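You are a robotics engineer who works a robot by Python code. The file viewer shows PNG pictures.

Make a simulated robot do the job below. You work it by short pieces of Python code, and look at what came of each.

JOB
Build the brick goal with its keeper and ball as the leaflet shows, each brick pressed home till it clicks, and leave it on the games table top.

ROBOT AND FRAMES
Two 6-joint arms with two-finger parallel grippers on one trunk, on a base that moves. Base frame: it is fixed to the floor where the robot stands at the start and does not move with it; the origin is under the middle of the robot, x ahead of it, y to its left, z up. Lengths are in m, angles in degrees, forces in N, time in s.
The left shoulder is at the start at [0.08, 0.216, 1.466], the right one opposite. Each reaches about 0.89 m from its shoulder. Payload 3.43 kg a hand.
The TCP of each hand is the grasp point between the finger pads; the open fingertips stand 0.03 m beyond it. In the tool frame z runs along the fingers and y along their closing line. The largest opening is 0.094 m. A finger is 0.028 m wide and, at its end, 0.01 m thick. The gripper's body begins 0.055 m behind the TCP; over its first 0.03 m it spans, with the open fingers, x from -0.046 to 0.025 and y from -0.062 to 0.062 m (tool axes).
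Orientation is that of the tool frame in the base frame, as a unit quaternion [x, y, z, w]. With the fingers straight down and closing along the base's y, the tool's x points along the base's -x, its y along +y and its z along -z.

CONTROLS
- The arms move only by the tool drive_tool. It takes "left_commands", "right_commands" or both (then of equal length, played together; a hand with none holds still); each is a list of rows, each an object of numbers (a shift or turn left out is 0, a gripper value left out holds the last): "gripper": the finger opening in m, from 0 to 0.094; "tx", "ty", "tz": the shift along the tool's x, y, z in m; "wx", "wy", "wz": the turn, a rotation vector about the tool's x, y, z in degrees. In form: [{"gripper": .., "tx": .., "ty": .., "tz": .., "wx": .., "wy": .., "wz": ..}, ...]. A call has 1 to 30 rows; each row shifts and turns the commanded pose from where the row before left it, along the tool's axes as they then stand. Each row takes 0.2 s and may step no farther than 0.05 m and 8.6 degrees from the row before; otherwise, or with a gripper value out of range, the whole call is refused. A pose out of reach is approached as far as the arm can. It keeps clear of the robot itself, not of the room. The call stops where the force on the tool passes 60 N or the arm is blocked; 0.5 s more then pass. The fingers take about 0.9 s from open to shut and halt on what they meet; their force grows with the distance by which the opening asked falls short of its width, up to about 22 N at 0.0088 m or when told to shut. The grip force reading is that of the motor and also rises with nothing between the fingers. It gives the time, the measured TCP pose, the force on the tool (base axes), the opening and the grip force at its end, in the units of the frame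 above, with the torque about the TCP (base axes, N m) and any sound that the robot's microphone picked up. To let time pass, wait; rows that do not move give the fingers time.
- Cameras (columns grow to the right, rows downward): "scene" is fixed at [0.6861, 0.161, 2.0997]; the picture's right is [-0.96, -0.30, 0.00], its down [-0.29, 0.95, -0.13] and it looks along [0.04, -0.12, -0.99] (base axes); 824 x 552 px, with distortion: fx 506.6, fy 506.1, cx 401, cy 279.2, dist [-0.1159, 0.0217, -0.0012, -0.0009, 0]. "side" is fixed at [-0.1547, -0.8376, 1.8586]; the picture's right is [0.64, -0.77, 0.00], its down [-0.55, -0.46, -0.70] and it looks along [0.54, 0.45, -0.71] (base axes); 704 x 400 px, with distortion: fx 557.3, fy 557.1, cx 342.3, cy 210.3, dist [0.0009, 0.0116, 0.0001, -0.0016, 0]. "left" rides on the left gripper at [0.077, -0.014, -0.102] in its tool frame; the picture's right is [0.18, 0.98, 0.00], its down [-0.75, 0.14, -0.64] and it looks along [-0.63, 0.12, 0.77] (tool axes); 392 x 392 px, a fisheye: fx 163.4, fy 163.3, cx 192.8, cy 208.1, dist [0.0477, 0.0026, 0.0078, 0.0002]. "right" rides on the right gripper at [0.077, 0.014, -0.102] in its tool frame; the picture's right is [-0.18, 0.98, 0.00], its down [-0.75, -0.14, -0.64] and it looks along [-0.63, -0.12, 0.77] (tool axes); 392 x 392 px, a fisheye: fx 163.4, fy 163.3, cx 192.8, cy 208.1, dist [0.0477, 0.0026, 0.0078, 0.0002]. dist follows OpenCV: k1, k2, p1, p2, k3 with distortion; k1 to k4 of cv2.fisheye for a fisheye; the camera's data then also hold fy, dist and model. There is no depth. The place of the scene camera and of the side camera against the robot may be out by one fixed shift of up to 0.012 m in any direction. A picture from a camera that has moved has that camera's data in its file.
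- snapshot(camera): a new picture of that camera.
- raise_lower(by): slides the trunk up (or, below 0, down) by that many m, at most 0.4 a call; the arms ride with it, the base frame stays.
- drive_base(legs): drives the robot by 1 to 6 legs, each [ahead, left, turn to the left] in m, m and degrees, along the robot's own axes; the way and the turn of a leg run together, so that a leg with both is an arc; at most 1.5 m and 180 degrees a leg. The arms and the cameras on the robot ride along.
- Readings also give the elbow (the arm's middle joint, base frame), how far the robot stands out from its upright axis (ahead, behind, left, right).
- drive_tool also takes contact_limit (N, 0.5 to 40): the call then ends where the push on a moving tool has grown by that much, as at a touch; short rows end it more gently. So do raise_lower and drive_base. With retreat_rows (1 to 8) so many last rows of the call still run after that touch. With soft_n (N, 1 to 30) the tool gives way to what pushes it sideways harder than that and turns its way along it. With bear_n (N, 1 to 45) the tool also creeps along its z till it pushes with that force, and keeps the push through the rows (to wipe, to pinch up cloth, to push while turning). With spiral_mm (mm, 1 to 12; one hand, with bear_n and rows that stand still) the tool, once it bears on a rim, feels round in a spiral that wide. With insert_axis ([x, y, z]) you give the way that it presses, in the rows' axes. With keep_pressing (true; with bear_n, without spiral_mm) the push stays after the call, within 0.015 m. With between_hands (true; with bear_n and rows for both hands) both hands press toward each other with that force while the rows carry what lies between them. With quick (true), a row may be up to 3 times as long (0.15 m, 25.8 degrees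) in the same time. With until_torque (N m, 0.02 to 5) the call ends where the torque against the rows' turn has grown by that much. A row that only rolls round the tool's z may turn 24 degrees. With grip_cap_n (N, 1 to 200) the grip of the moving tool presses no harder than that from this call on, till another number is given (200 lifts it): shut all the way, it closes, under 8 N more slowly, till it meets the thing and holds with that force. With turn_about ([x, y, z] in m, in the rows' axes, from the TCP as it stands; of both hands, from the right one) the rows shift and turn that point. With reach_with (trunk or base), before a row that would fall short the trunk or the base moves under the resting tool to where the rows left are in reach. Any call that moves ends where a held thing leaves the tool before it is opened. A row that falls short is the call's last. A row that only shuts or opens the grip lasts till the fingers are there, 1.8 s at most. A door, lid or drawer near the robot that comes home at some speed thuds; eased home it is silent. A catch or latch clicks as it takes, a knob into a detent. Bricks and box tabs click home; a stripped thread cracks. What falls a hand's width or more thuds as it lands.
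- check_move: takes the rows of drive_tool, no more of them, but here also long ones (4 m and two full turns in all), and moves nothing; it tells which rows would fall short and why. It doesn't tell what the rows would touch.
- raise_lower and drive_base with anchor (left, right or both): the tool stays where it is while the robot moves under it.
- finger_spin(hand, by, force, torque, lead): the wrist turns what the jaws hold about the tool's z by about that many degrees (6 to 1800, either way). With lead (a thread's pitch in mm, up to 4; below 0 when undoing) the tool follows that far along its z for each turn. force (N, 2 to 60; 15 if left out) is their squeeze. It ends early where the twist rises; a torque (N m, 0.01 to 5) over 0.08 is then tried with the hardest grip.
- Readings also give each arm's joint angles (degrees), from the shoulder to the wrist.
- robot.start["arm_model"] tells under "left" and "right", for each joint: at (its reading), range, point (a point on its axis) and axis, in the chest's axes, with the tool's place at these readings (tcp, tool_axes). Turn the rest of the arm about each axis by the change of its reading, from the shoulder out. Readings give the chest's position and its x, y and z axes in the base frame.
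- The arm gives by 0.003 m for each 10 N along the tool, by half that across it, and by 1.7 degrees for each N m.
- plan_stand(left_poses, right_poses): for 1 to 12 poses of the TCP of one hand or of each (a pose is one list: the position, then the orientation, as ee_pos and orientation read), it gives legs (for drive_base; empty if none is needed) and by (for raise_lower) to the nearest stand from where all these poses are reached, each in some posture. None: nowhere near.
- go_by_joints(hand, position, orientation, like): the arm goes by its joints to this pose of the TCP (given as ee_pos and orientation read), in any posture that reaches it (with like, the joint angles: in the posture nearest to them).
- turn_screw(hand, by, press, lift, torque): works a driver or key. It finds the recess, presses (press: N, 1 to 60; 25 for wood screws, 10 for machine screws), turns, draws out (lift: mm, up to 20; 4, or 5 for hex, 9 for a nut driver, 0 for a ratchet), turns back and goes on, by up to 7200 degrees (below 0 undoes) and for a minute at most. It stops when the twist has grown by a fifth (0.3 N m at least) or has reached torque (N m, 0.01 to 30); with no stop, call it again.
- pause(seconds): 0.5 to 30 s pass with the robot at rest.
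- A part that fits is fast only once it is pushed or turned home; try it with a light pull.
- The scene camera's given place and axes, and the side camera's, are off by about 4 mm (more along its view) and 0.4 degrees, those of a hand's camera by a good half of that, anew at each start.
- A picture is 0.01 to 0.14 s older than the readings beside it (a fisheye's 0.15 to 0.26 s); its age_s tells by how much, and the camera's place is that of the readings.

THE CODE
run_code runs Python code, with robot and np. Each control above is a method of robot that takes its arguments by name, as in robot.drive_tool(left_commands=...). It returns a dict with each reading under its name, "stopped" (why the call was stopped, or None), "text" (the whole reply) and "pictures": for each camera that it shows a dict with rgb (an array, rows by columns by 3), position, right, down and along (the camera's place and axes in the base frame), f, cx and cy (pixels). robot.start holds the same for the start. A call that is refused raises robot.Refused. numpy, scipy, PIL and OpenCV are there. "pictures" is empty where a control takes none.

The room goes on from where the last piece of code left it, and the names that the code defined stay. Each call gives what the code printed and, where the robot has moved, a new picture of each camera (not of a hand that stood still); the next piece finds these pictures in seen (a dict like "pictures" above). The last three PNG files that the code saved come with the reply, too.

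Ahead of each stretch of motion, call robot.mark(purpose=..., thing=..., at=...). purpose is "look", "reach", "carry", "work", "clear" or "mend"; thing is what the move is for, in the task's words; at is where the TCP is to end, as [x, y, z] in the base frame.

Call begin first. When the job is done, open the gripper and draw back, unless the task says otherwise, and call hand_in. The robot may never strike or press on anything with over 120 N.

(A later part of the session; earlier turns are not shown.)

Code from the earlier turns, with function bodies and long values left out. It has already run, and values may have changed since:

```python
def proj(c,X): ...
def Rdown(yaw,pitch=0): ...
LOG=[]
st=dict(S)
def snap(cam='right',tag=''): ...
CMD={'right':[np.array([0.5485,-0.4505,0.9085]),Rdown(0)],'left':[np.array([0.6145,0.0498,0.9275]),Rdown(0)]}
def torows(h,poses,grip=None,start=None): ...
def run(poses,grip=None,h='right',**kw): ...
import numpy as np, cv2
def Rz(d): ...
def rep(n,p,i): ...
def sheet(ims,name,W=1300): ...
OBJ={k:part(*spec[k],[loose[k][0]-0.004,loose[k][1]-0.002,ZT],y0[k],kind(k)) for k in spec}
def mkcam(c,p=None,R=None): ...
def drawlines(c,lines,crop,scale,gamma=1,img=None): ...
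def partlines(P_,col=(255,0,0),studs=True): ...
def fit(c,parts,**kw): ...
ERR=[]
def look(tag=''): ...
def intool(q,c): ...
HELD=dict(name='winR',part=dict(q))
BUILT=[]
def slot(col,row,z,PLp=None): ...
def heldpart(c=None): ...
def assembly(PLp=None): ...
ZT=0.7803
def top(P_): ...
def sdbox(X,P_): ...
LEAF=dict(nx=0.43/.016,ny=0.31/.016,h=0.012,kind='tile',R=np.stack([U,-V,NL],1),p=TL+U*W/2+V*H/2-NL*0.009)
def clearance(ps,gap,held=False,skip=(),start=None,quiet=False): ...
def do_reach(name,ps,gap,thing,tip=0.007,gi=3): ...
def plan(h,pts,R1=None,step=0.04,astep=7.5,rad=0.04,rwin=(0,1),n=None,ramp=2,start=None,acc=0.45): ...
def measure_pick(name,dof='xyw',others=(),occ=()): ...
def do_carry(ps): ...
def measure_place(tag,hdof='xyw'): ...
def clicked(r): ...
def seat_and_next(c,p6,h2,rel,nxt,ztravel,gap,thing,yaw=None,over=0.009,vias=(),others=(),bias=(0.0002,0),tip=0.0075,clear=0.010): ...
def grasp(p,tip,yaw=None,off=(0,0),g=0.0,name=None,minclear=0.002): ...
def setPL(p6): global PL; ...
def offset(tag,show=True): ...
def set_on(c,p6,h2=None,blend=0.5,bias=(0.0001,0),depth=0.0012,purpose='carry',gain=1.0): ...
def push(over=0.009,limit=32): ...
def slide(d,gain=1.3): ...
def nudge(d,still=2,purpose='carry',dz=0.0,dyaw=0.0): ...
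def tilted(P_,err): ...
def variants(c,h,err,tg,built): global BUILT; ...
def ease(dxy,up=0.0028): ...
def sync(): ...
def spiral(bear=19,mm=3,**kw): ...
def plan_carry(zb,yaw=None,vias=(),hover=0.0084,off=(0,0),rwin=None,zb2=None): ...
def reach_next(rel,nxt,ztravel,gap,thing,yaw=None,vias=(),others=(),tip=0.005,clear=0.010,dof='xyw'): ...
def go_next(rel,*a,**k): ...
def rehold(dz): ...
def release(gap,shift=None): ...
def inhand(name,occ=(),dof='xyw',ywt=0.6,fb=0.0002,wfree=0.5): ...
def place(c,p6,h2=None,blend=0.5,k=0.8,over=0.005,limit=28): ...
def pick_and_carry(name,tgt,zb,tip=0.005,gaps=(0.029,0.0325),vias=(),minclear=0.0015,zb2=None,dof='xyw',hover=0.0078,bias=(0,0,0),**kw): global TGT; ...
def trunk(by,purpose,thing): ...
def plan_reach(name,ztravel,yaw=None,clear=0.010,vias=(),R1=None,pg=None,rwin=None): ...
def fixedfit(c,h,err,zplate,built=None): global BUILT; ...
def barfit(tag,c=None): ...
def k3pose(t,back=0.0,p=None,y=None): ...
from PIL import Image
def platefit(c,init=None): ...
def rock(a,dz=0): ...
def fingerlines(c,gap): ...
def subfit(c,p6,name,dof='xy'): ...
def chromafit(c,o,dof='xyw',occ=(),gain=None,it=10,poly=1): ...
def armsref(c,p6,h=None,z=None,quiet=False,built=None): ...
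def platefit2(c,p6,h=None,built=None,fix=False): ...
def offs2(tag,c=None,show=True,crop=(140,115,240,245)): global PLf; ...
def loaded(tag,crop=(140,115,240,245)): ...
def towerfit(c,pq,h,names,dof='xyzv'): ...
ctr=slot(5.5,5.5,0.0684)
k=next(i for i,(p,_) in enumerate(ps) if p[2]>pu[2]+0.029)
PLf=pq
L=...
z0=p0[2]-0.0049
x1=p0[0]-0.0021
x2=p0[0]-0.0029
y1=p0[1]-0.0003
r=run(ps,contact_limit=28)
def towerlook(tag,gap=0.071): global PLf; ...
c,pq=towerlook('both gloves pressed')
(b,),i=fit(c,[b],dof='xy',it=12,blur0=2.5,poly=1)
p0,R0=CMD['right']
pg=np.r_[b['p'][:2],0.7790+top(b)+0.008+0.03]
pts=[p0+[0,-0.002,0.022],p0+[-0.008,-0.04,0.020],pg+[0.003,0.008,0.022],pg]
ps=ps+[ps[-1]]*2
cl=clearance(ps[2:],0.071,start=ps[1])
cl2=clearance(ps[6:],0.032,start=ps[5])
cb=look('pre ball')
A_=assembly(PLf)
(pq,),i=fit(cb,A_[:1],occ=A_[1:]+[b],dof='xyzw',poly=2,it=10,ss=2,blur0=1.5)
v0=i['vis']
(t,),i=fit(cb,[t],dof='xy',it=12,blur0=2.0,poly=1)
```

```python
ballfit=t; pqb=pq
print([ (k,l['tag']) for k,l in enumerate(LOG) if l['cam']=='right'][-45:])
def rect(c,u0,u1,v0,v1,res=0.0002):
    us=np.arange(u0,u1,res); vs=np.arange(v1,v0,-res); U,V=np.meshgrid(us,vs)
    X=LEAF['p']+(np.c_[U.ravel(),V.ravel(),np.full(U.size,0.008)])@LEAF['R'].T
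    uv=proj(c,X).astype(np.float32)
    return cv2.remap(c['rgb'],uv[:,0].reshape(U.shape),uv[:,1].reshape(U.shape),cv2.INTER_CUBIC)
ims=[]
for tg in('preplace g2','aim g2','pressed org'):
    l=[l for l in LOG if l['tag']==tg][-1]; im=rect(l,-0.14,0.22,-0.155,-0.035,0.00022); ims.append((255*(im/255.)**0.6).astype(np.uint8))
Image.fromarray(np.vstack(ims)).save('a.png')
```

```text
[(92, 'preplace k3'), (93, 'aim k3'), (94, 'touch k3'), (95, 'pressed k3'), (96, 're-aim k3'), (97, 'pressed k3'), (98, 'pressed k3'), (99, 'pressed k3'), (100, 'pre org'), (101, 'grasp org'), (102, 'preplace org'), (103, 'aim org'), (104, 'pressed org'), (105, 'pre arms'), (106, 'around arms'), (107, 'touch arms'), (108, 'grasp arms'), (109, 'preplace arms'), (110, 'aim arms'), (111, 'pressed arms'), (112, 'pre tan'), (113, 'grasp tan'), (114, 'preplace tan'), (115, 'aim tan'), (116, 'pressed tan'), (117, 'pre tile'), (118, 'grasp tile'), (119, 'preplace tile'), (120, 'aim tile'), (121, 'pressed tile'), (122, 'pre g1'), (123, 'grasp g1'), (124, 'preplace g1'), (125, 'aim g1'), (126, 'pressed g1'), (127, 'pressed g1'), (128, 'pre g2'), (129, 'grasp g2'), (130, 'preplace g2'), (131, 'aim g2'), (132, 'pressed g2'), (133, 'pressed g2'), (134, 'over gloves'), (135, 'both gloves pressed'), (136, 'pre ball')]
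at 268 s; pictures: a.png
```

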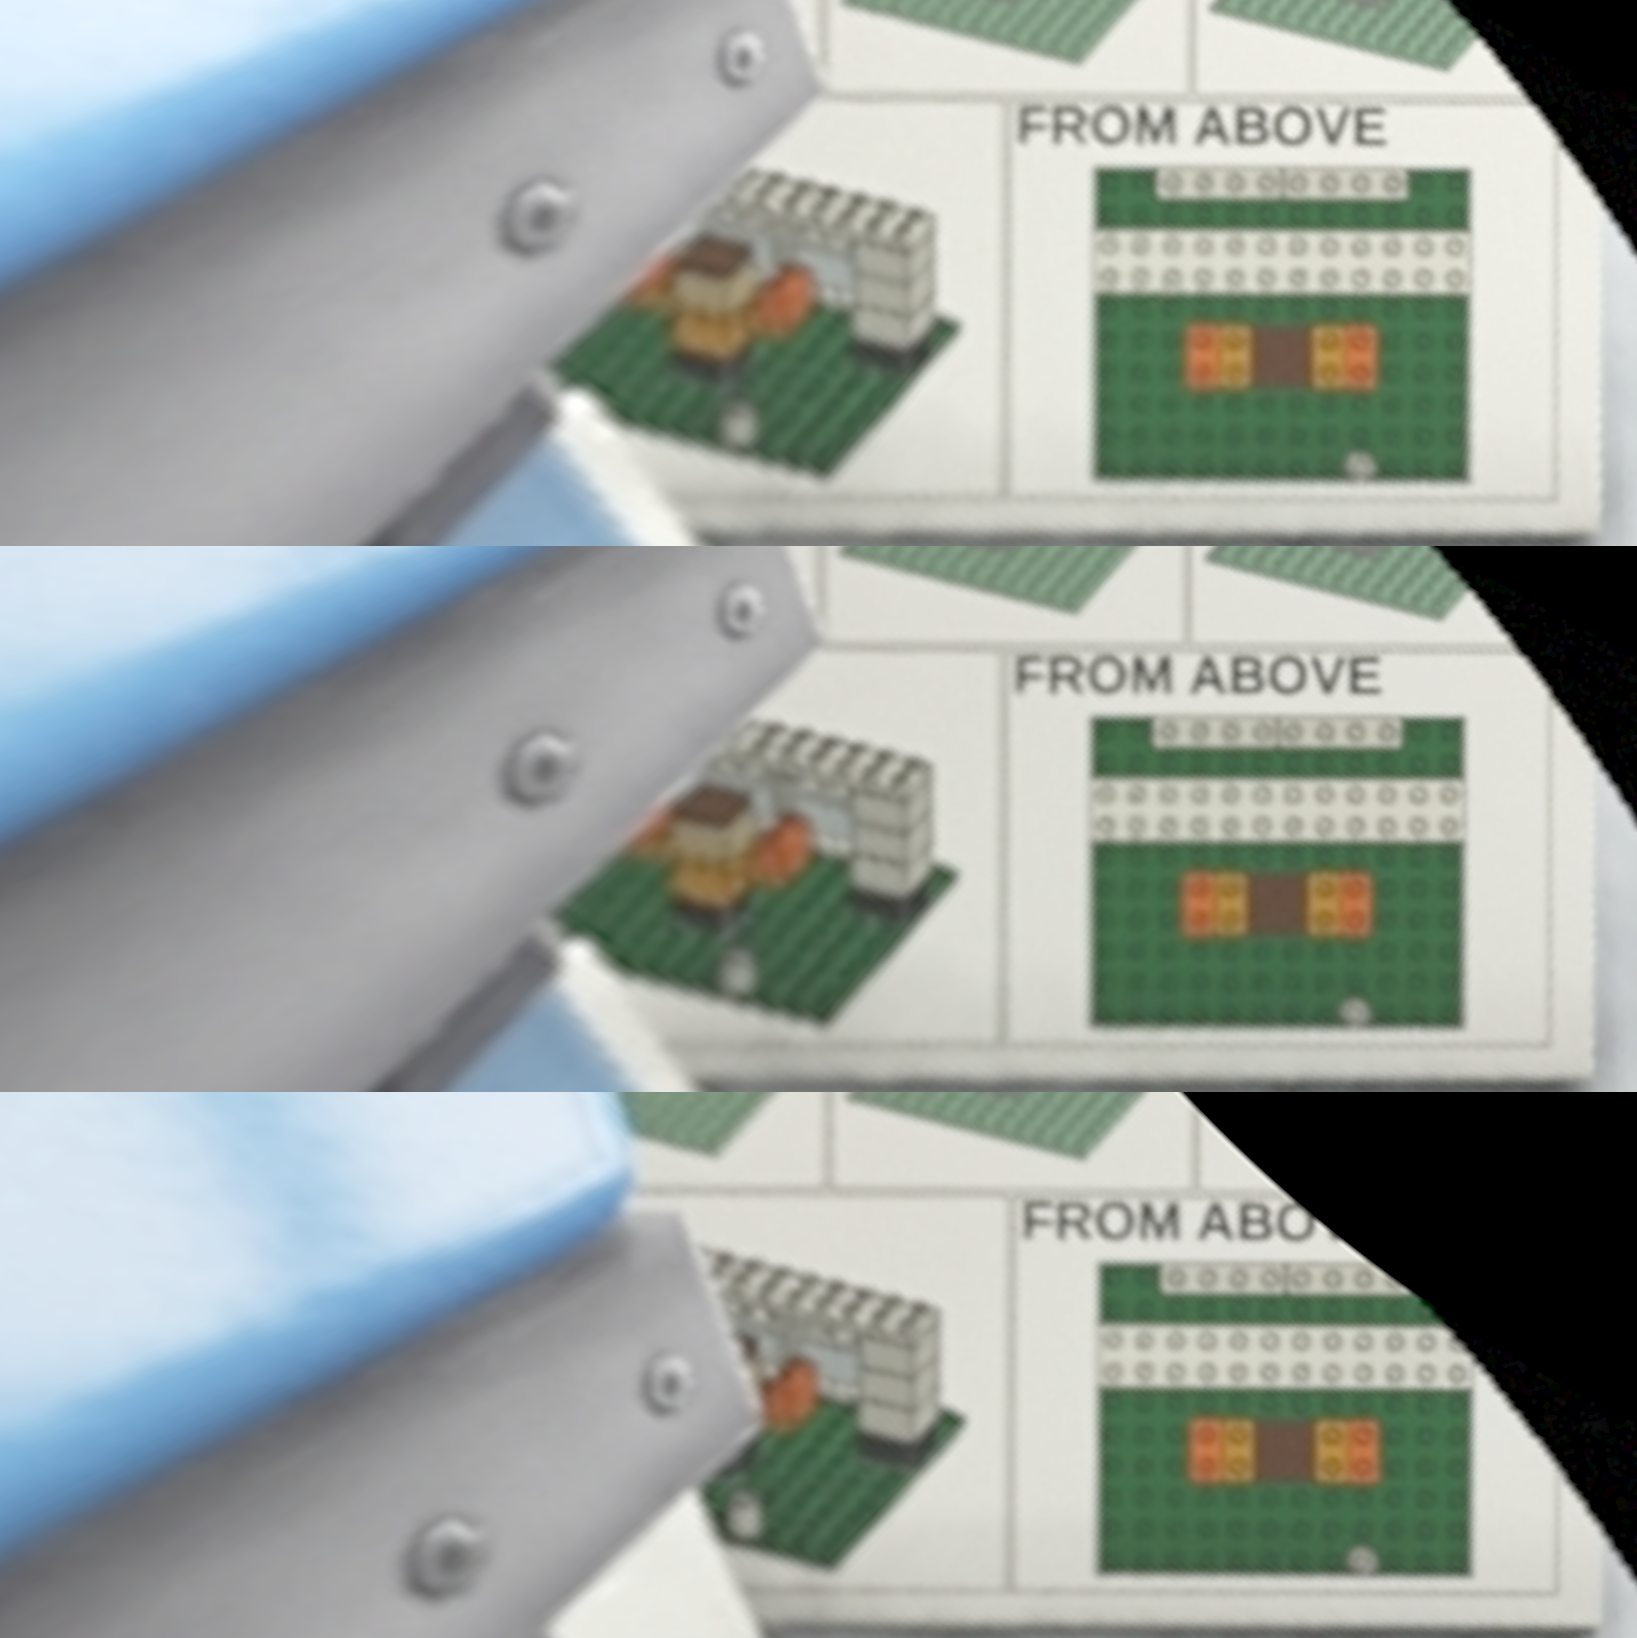

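```python
OBJ['ball']=ballfit; ballfit['R']=Rz(85.2)
r=grasp(ballfit,0.0064,off=(0,0.0005))
cgb=look('grasp ball'); A_=assembly(pqb)
(pq,),i=fit(cgb,A_[:1],occ=A_[1:]+[ballfit],dof='xyzw',poly=2,it=10,ss=2,blur0=1.5); rep('plate',pq,i); v0=i['vis']
zt=np.mean([pq['p'][2],ZT-ERR[-1][2]/1000,0.7795]); print('table',zt)
t=dict(ballfit); t['p']=np.r_[t['p'][:2],zt]
(q,),i=fit(cgb,[t],dof='xy',it=10,blur0=1.0,poly=1); rep('ball',q,i); hp=intool(q,cgb)[0]; print('in tool',(hp*1000).round(2))
sheet([i['vis'],v0],'a.png',800)
assert 0.012<st['right_finger_gap']<0.0165 and abs(hp[0])<0.002 and abs(hp[1]+0.00055)<0.0008
HELD.clear(); HELD.update(name='ball',part=dict(q)); HELD['p']=np.array([hp[0],0.5*hp[1]-0.000275,hp[2]]); HELD['R']=cgb['R'].T@Rz(85.2)
PL=dict(PLf); PL['p']=np.array([0.6348,-0.1465,0.7792]); PL['R']=Rz(-4.9)
TGT=dict(col=8,row=9,z=0.0,yaw=90,thing="white round brick (ball)",bias=np.array([-0.0001,0.0001,0.0]))
ps=plan_carry(zt+0.022,hover=0.0072); ps=ps+[ps[-1]]*2; print(len(ps))
assert clearance(ps,st['right_finger_gap'],held=True)>0.002
do_carry(ps)
PLf=dict(PL); c,pq,d=offs2('preplace ball')
h=heldpart(c); (h2,),i=fit(c,[h],dof='xy',it=8,blur0=0.7,poly=1,ground=False); print('held seen-pred',((h2['p']-h['p'])*1000).round(2))
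Image.fromarray(drawlines(c,partlines(pq,(255,0,0)),(110,140,320,245),7,.6)).save('c.png')
```

```text
clear mm: [('ball', 7.8), ('plate', 21.3), ('b_tile', 40.2), ('b_g2', 40.9), ('b_tan', 41.0), ('b_g1', 41.3)]
  >> right joints allow a turn about the tool's z of: [250.0, -90.0] | stops so far: 1
t=269.4 pos [ 0.5924 -0.2593  0.8168] err mm [-1.6 -0.4  0.9] deg [0.01 0.32 0.02] F [-1.2, 0.1, 0.5] T [0.03, -0.02, 0.03] gap 0.0146 grip 22.1 q [-2.9, 11.7, 0.0, 84.3, 0.1, -96.3, -82.4] chest [0.0861, -0.0655, 1.3726]
pose err [-0.77 -0.61  0.67  0.09  0.32  0.09]
plate p [ 634.87 -146.86  779.51] yaw -4.62 tilt [0. 0.] res 5.29 sd [0.16 0.19 0.18 0.1 ] last 0.01
table 0.7795483005170046
ball p [ 594.65 -257.71  779.55] yaw 85.2 tilt [0. 0.] res 2.41 sd [0.17 0.11] last 0.01
in tool [-1.24 -0.53 36.38]
9
clear mm: [('plate', 2.8), ('b_g2', 27.3), ('b_arms', 27.3), ('b_org', 27.3), ('b_tan', 27.3), ('b_tile', 27.3)]
  >> right joints allow a turn about the tool's z of: [250.0, -90.0] | stops so far: 1
t=271.3 pos [ 0.666  -0.2232  0.8314] err mm [-1.9 -0.4  2.2] deg [ 0.    0.   -0.29] F [-0.2, -0.1, -0.9] T [0.02, 0.02, 0.0] gap 0.0146 grip 22.0 q [-6.6, 24.9, 0.0, 67.3, 0.2, -92.1, -78.3] chest [0.0861, -0.0655, 1.3726]
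pose err [-1.45 -0.58  1.22  0.1   0.02 -0.28]
held-slot [-0.07 -0.29  7.28] yaw -0.51 plate [ 634.2  -146.51  779.12]
held seen-pred [0.18 0.04 0.  ]
at 271 s; pictures: scene, right, side, a.png, b.png, c.png
```

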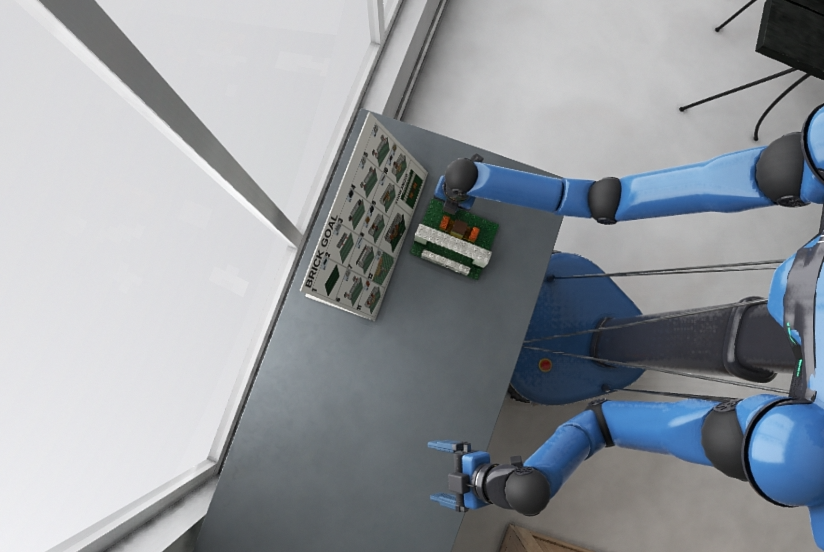

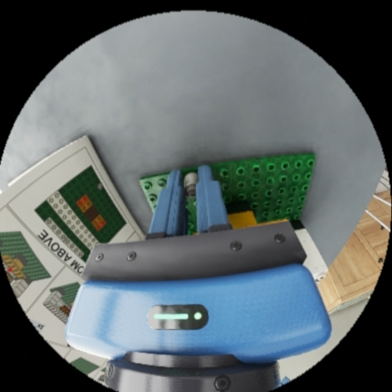

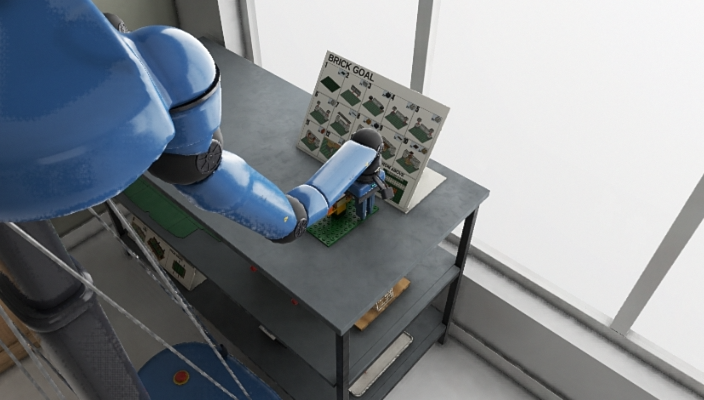

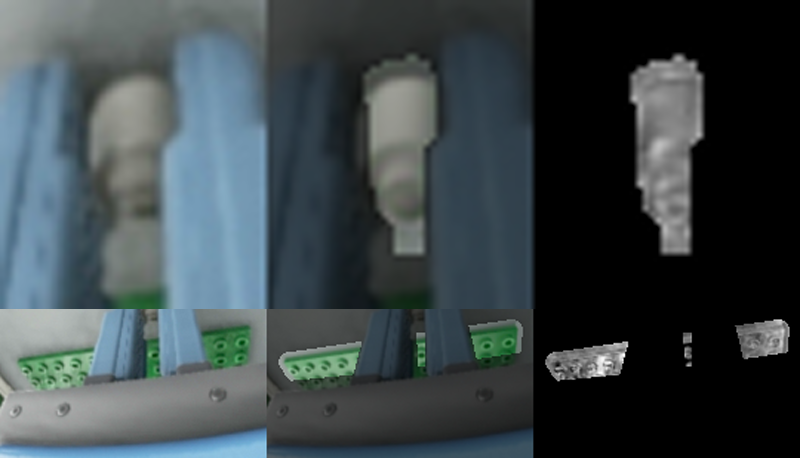

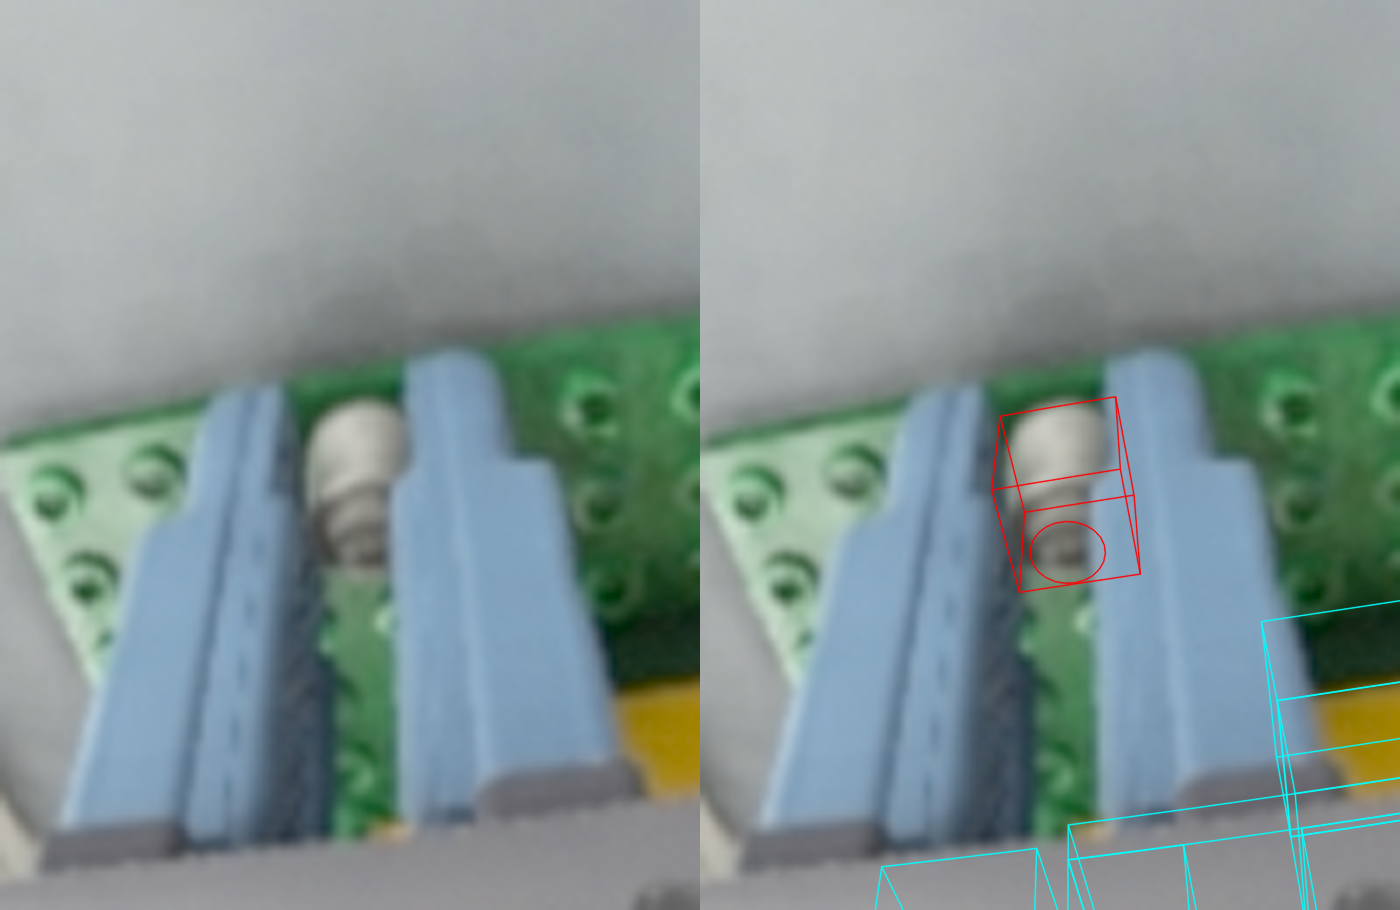

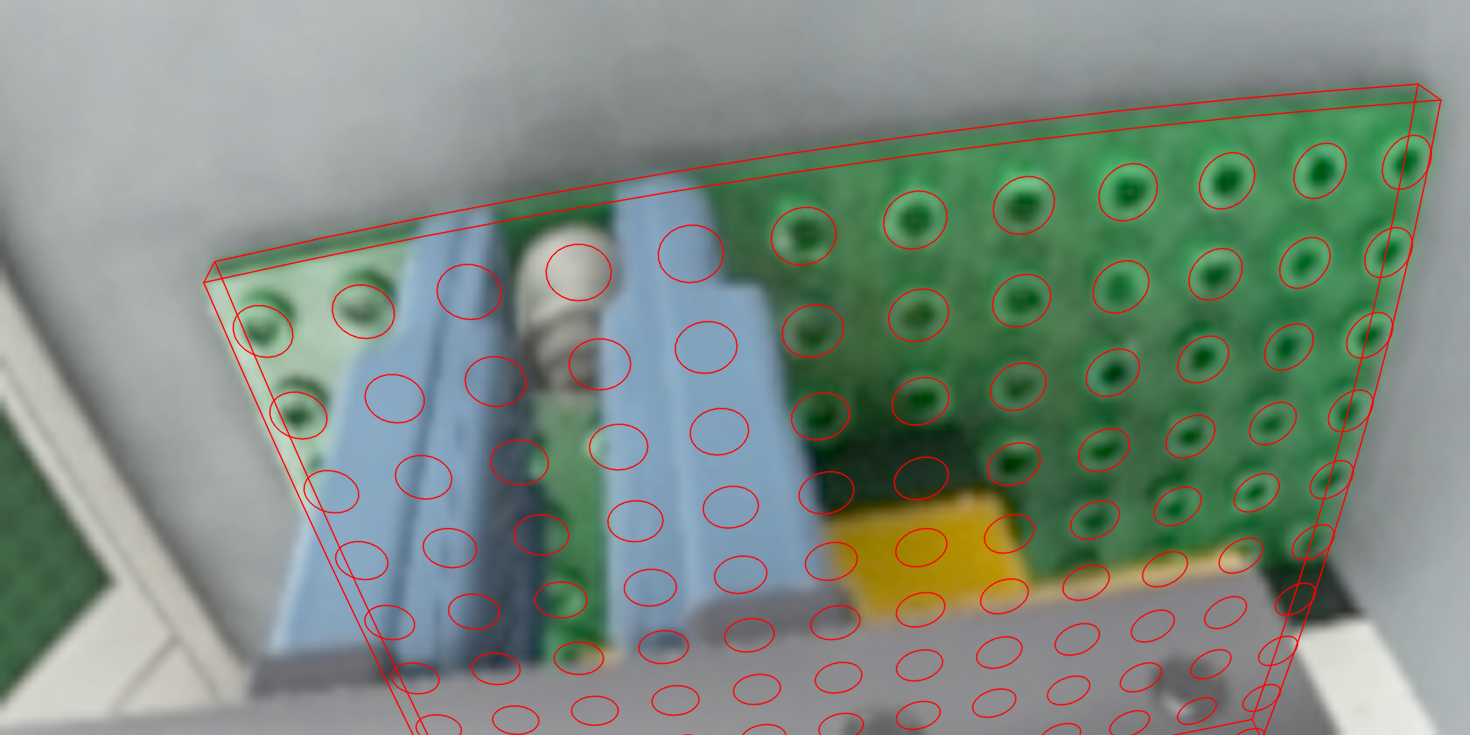

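```python
setPL(pq); p0,R0=CMD['right']; pt=np.r_[p0[0]-0.0001,p0[1]+0.0003,p0[2]-d[2]]; TGT['seat']=pt
robot.mark(purpose='work',thing='press the '+TGT['thing']+' home',at=pt.tolist())
r=run([(pt+[0,0,z],R0) for z in(0.0063,0.0053,0.004,0.0025,0.0005,-0.0015,-0.003,-0.003)],contact_limit=22); TGT['click']=clicked(r); print('click',TGT['click'])
c,pq,d=loaded('pressed ball')
```

```text
>> right joints allow a turn about the tool's z of: [250.0, -90.0] | stops so far: 1
t=273.1 pos [ 0.6655 -0.2237  0.8276] err mm [-2.3 -1.2  8.7] deg [ 0.24 -0.09 -0.21] F [0.3, 1.6, 6.7] T [0.09, 0.06, -0.01] gap 0.0146 grip 21.6 q [-6.5, 25.1, 0.0, 66.2, 0.2, -91.2, -78.4] chest [0.0831, -0.0659, 1.3746]
click False
held-slot [-0.18 -0.65  4.48] yaw -0.34 plate [ 634.43 -145.75  774.55]
at 273 s; pictures: scene, side, b.png
```

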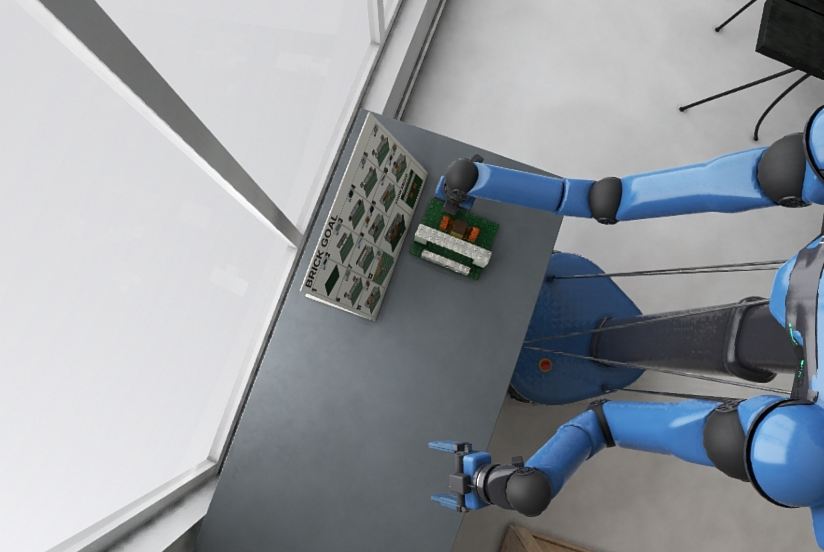

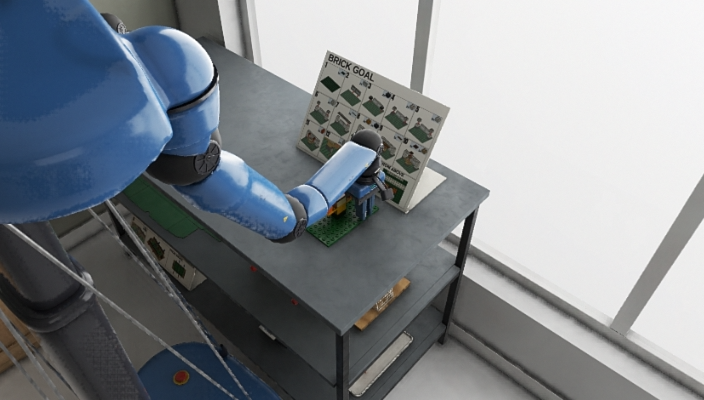

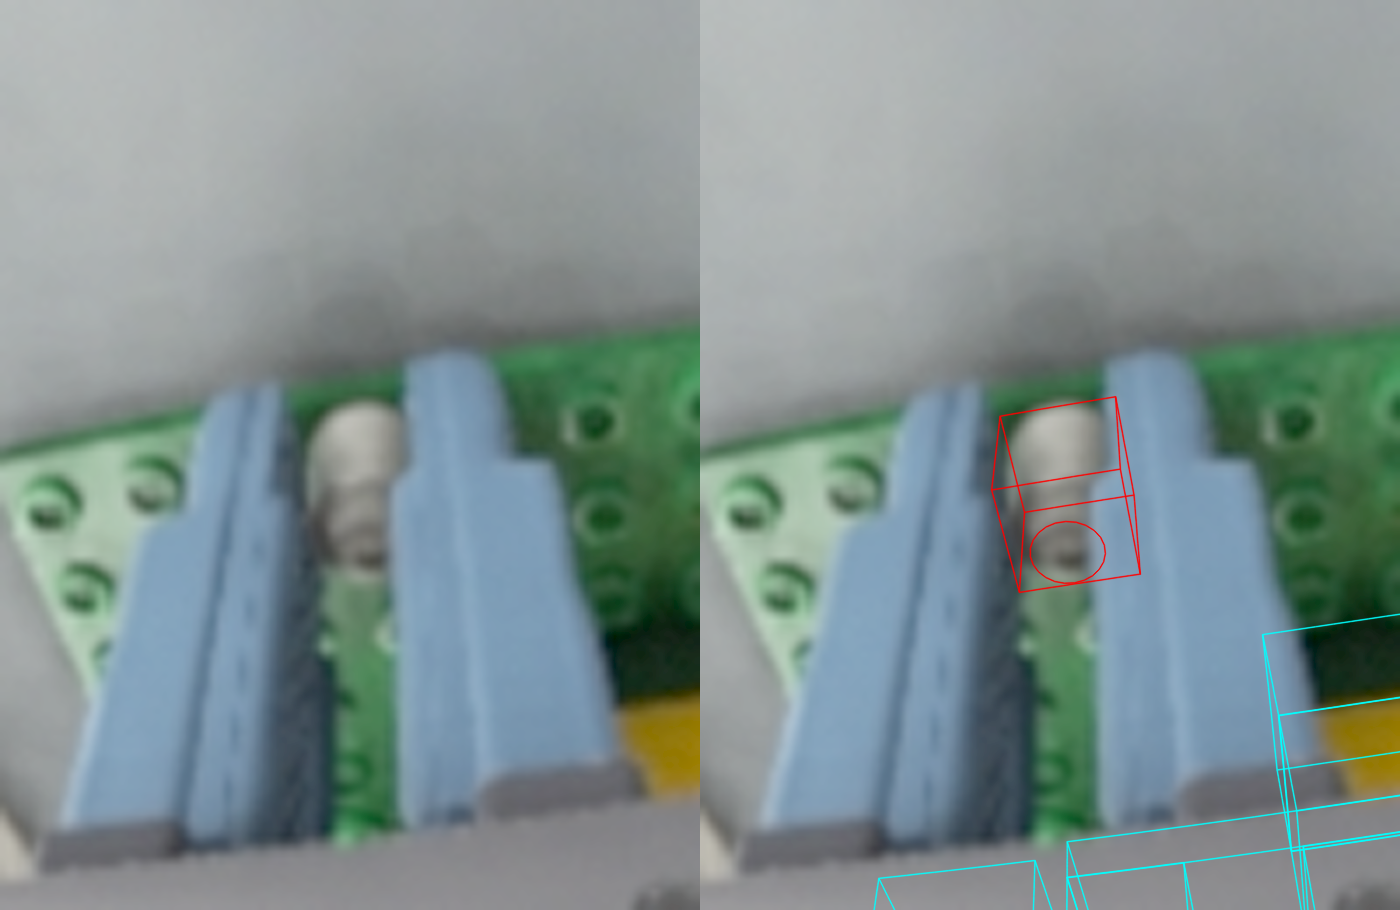

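```python
HELD['p'][0]=-0.0009
p0,R0=CMD['right']; old=TGT['seat'].copy(); pt=old+[0.0001,0.0008,-0.0012]; TGT['seat']=pt
robot.mark(purpose='mend',thing=TGT['thing']+' onto its stud',at=pt.tolist())
run([(old+[0,0,0.0015],R0),(old+[0,0,0.0045],R0),(pt+[0,0,0.0058],R0),(pt+[0,0,0.0058],R0)])
PLf=dict(PL); c,pq,d=offs2('re-aim ball')
h=heldpart(c); (h2,),i=fit(c,[h],dof='xy',it=8,blur0=0.7,poly=1,ground=False); print('held seen-pred',((h2['p']-h['p'])*1000).round(2))
```

```text
>> right joints allow a turn about the tool's z of: [250.0, -90.0] | heard: click, pop | stops so far: 1
t=274.5 pos [ 0.6649 -0.2232  0.828 ] err mm [-3.  -1.5  1.5] deg [ 0.08  0.08 -0.29] F [0.1, 0.4, -1.1] T [-0.01, 0.0, -0.01] gap 0.0146 grip 21.9 q [-6.7, 24.8, 0.0, 67.0, 0.1, -91.7, -78.2] chest [0.0853, -0.0655, 1.372]
pose err [-2.5  -1.98  1.    0.09  0.1  -0.25]
held-slot [-0.04 -0.52  0.96] yaw -0.3 plate [ 634.41 -145.41  782.76]
held seen-pred [0.09 0.35 0.  ]
at 274 s; pictures: scene, side, b.png
```

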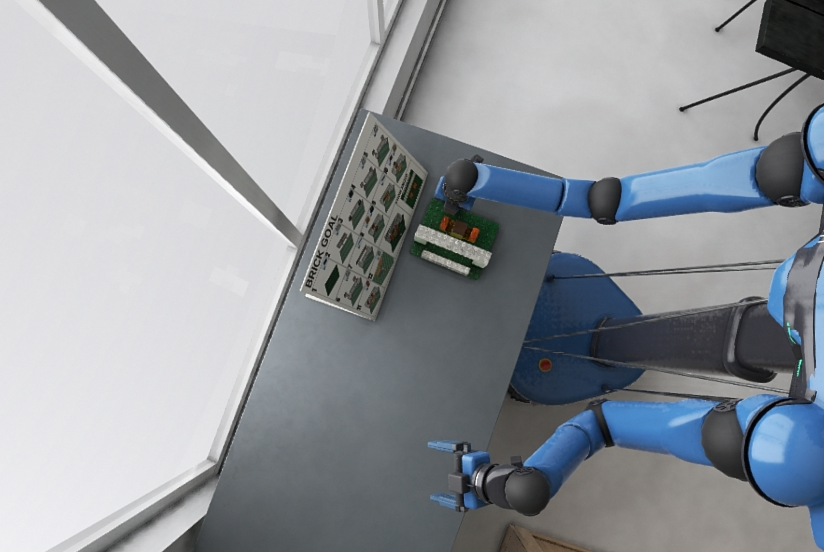

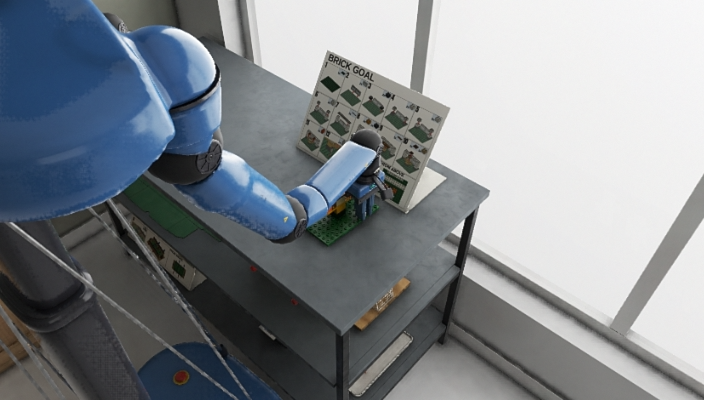

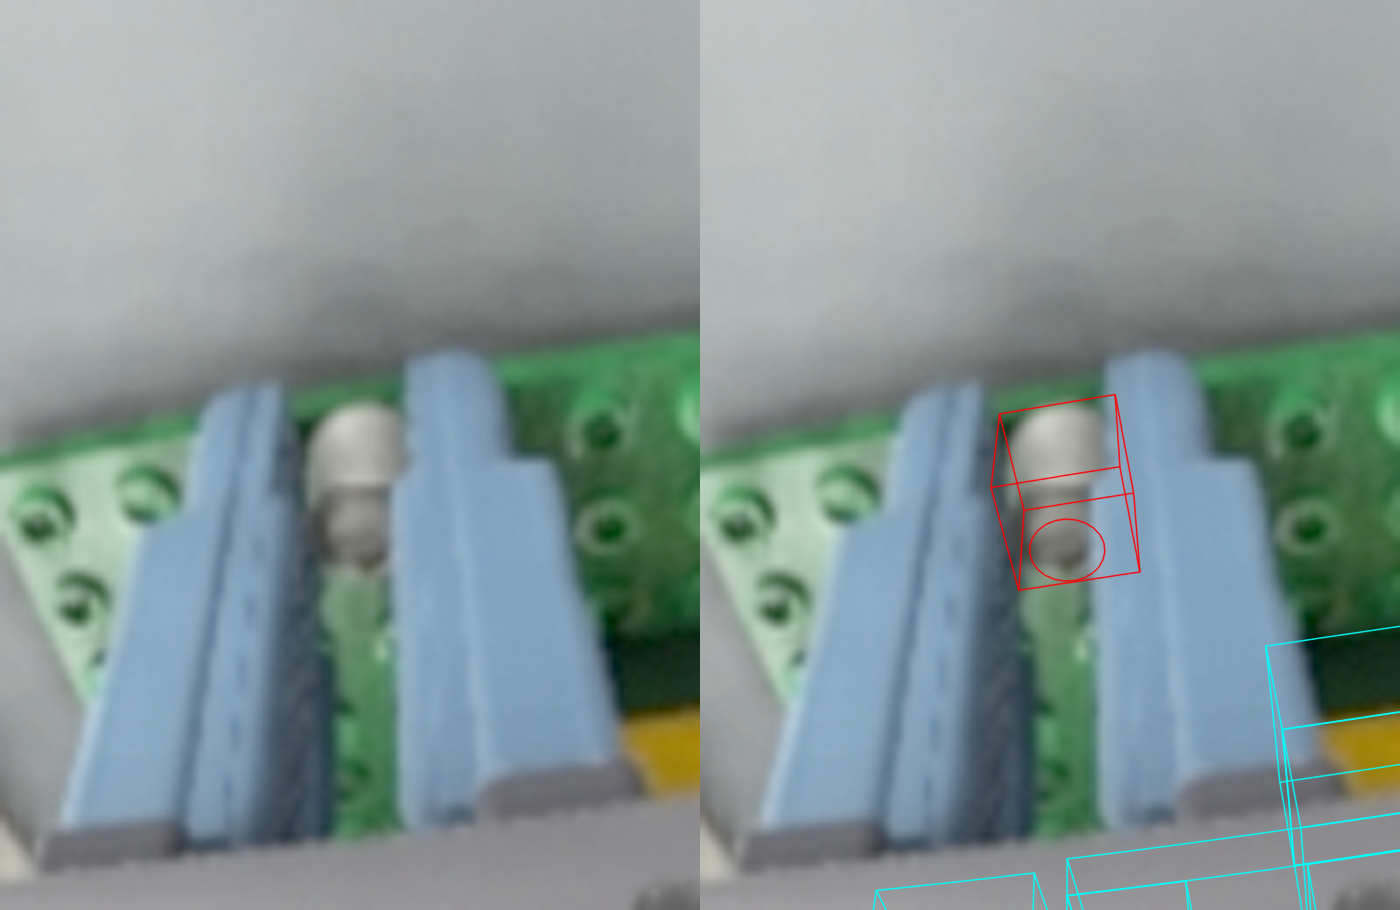

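```python
p0,R0=CMD['right']; pt=np.r_[p0[:2],old[2]]; TGT['seat']=pt
robot.mark(purpose='mend',thing='press the '+TGT['thing']+' home',at=pt.tolist())
r=run([(pt+[0,0,z],R0) for z in(0.003,0.001,-0.001,-0.003,-0.005,-0.005)],contact_limit=20); TGT['click']=clicked(r); print('click',TGT['click'])
PLf=dict(PL); c,pq,d=loaded('pressed ball')
```

```text
>> right joints allow a turn about the tool's z of: [250.0, -90.0] | heard: click | stops so far: 1
t=275.8 pos [ 0.6652 -0.2234  0.8225] err mm [-2.7 -1.7  5.6] deg [ 0.15 -0.33 -0.21] F [-0.1, -0.5, 8.1] T [0.02, 0.03, 0.02] gap 0.0146 grip 22.3 q [-6.6, 25.0, 0.0, 65.6, 0.2, -90.5, -78.3] chest [0.0842, -0.0647, 1.3724]
click True
held-slot [-0.   -0.22  0.2 ] yaw -0.42 plate [ 634.23 -145.77  777.44]
at 276 s; pictures: scene, right, side, b.png
```

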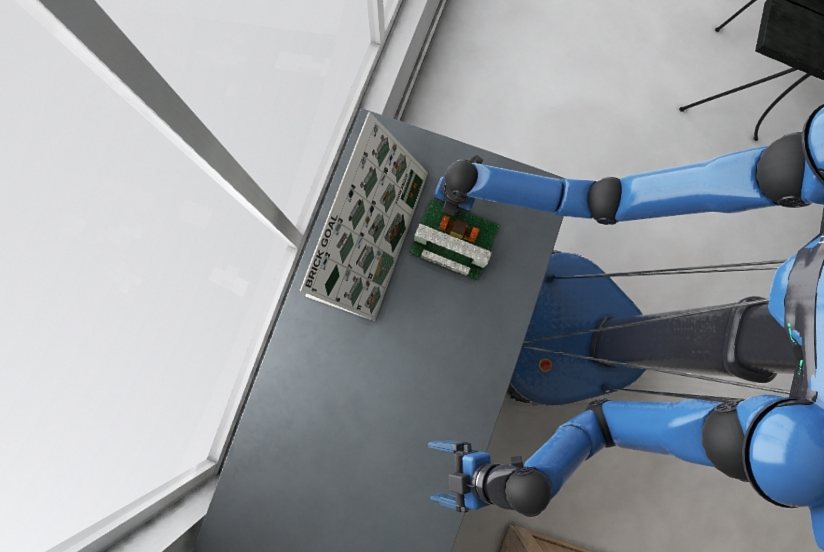

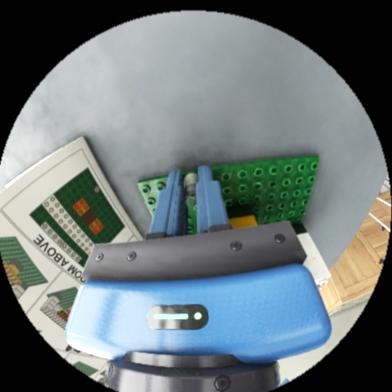

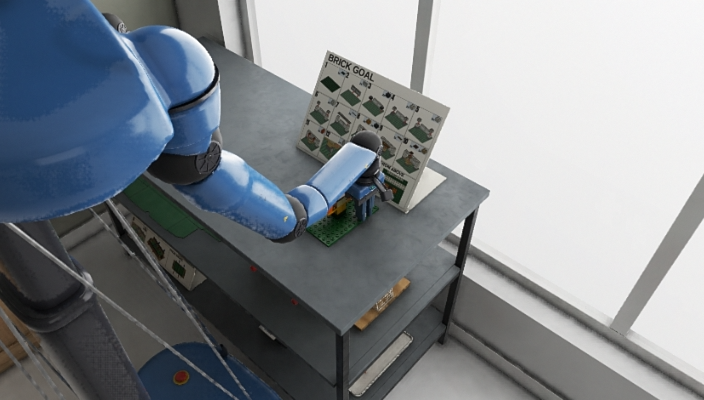

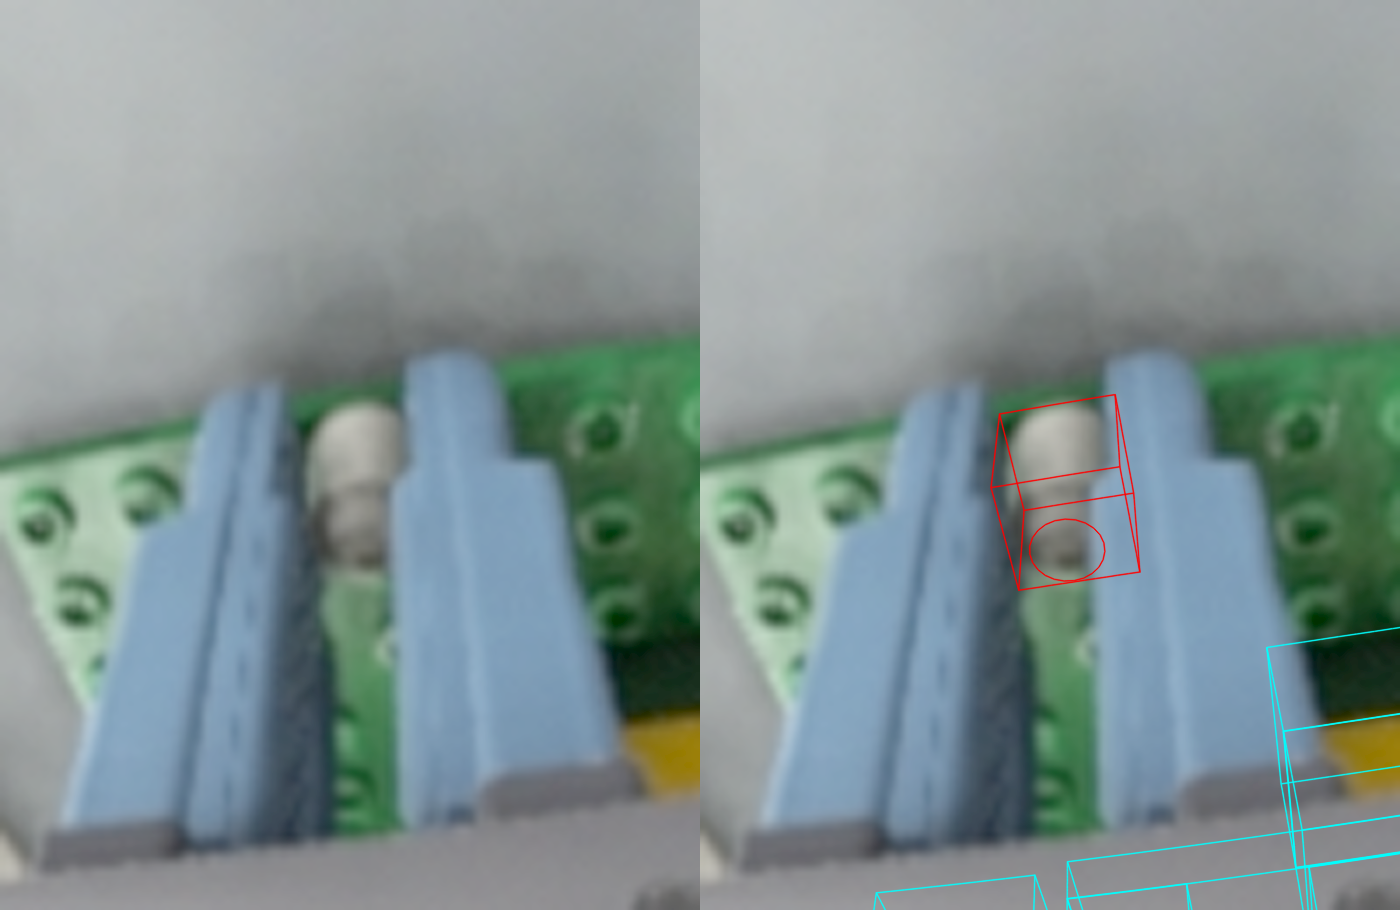

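```python
p0,R0=CMD['right']; pu=p0+[0,0,0.003]
setPL(pq); PL['p'][2]=0.7785
pe=np.array([0.585,-0.335,0.925]); Re=Rdown(78,35)
pts=[pu+[0,-0.002,0.03],pu+[-0.012,-0.04,0.06],pe]
ps=plan('right',pts,Re,rad=0.02,step=0.034,acc=0.38,rwin=(0.25,1.0),start=(pu,R0))
BUILT.append(dict(name='ball',part=OBJ.pop('ball'),**TGT))
cl=clearance(ps[1:],0.05,start=ps[0]); rr=robot.check_move(right_commands=torows('right',[(pu,R0)]+ps)); print(len(ps),rr['text'])
assert cl>0.003 and 'every row' in rr['text']
robot.mark(purpose='clear',thing='finished brick goal',at=pe.tolist())
r=run([(pu,R0),(pu,R0)]+ps,grip={1:0.044,6:0.094}); print([l for l in r['text'].split('\n') if 'heard' in l])
cf=look('final'); cs=snap('scene','final'); cd=snap('side','final')
A_=assembly(); (pq,),i=fit(cf,A_[:1],occ=A_[1:],dof='xyzw',poly=2,it=14,ss=2,blur0=2); rep('plate',pq,i)
L=[]
for P_ in assembly(pq): L+=partlines(P_,(0,255,255),studs=False)
uv=proj(cf,np.vstack([l for l,_ in L])); cr=(int(uv[:,0].min())-12,int(uv[:,1].min())-8,int(uv[:,0].max())+12,int(uv[:,1].max())+8); sc=int(1300/(cr[2]-cr[0]))
Image.fromarray(np.vstack([cv2.rotate(drawlines(cf,[],cr,sc,.75),cv2.ROTATE_180),cv2.rotate(drawlines(cf,L,cr,sc,.75),cv2.ROTATE_180)])).save('a.png')
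Image.fromarray(drawlines(cd,[],(270,150,410,260),9,.75)).save('b.png')
Image.fromarray(cv2.rotate(drawlines(cs,[],(400,185,515,290),10,.75),cv2.ROTATE_180)).save('c.png')
```

```text
clear mm: [('plate', 13.9), ('b_ball', 16.1), ('b_arms', 28.2), ('b_tan', 28.2), ('b_tile', 28.2), ('b_k3', 28.2)]
9 every row is in reach
  >> right joints allow a turn about the tool's z of: [260.0, -80.0] | stops so far: 1
t=278.7 pos [ 0.5831 -0.3366  0.9263] err mm [-1.9 -1.6  1.3] deg [ 0.03  0.16 -0.12] F [-0.2, 0.4, 0.3] T [0.0, -0.03, -0.01] gap 0.0941 grip 0.0 q [23.3, 12.9, 0.0, 95.7, 37.2, -111.6, -88.0] chest [0.0851, -0.0655, 1.3732]
[]
pose err [-1.42 -1.5   1.46  0.02  0.11 -0.14]
plate p [ 633.27 -143.85  780.08] yaw -4.82 tilt [0. 0.] res 3.2 sd [0.37 0.73 0.48 0.19] last 0.06
at 279 s; pictures: scene, right, side, a.png, b.png, c.png
```

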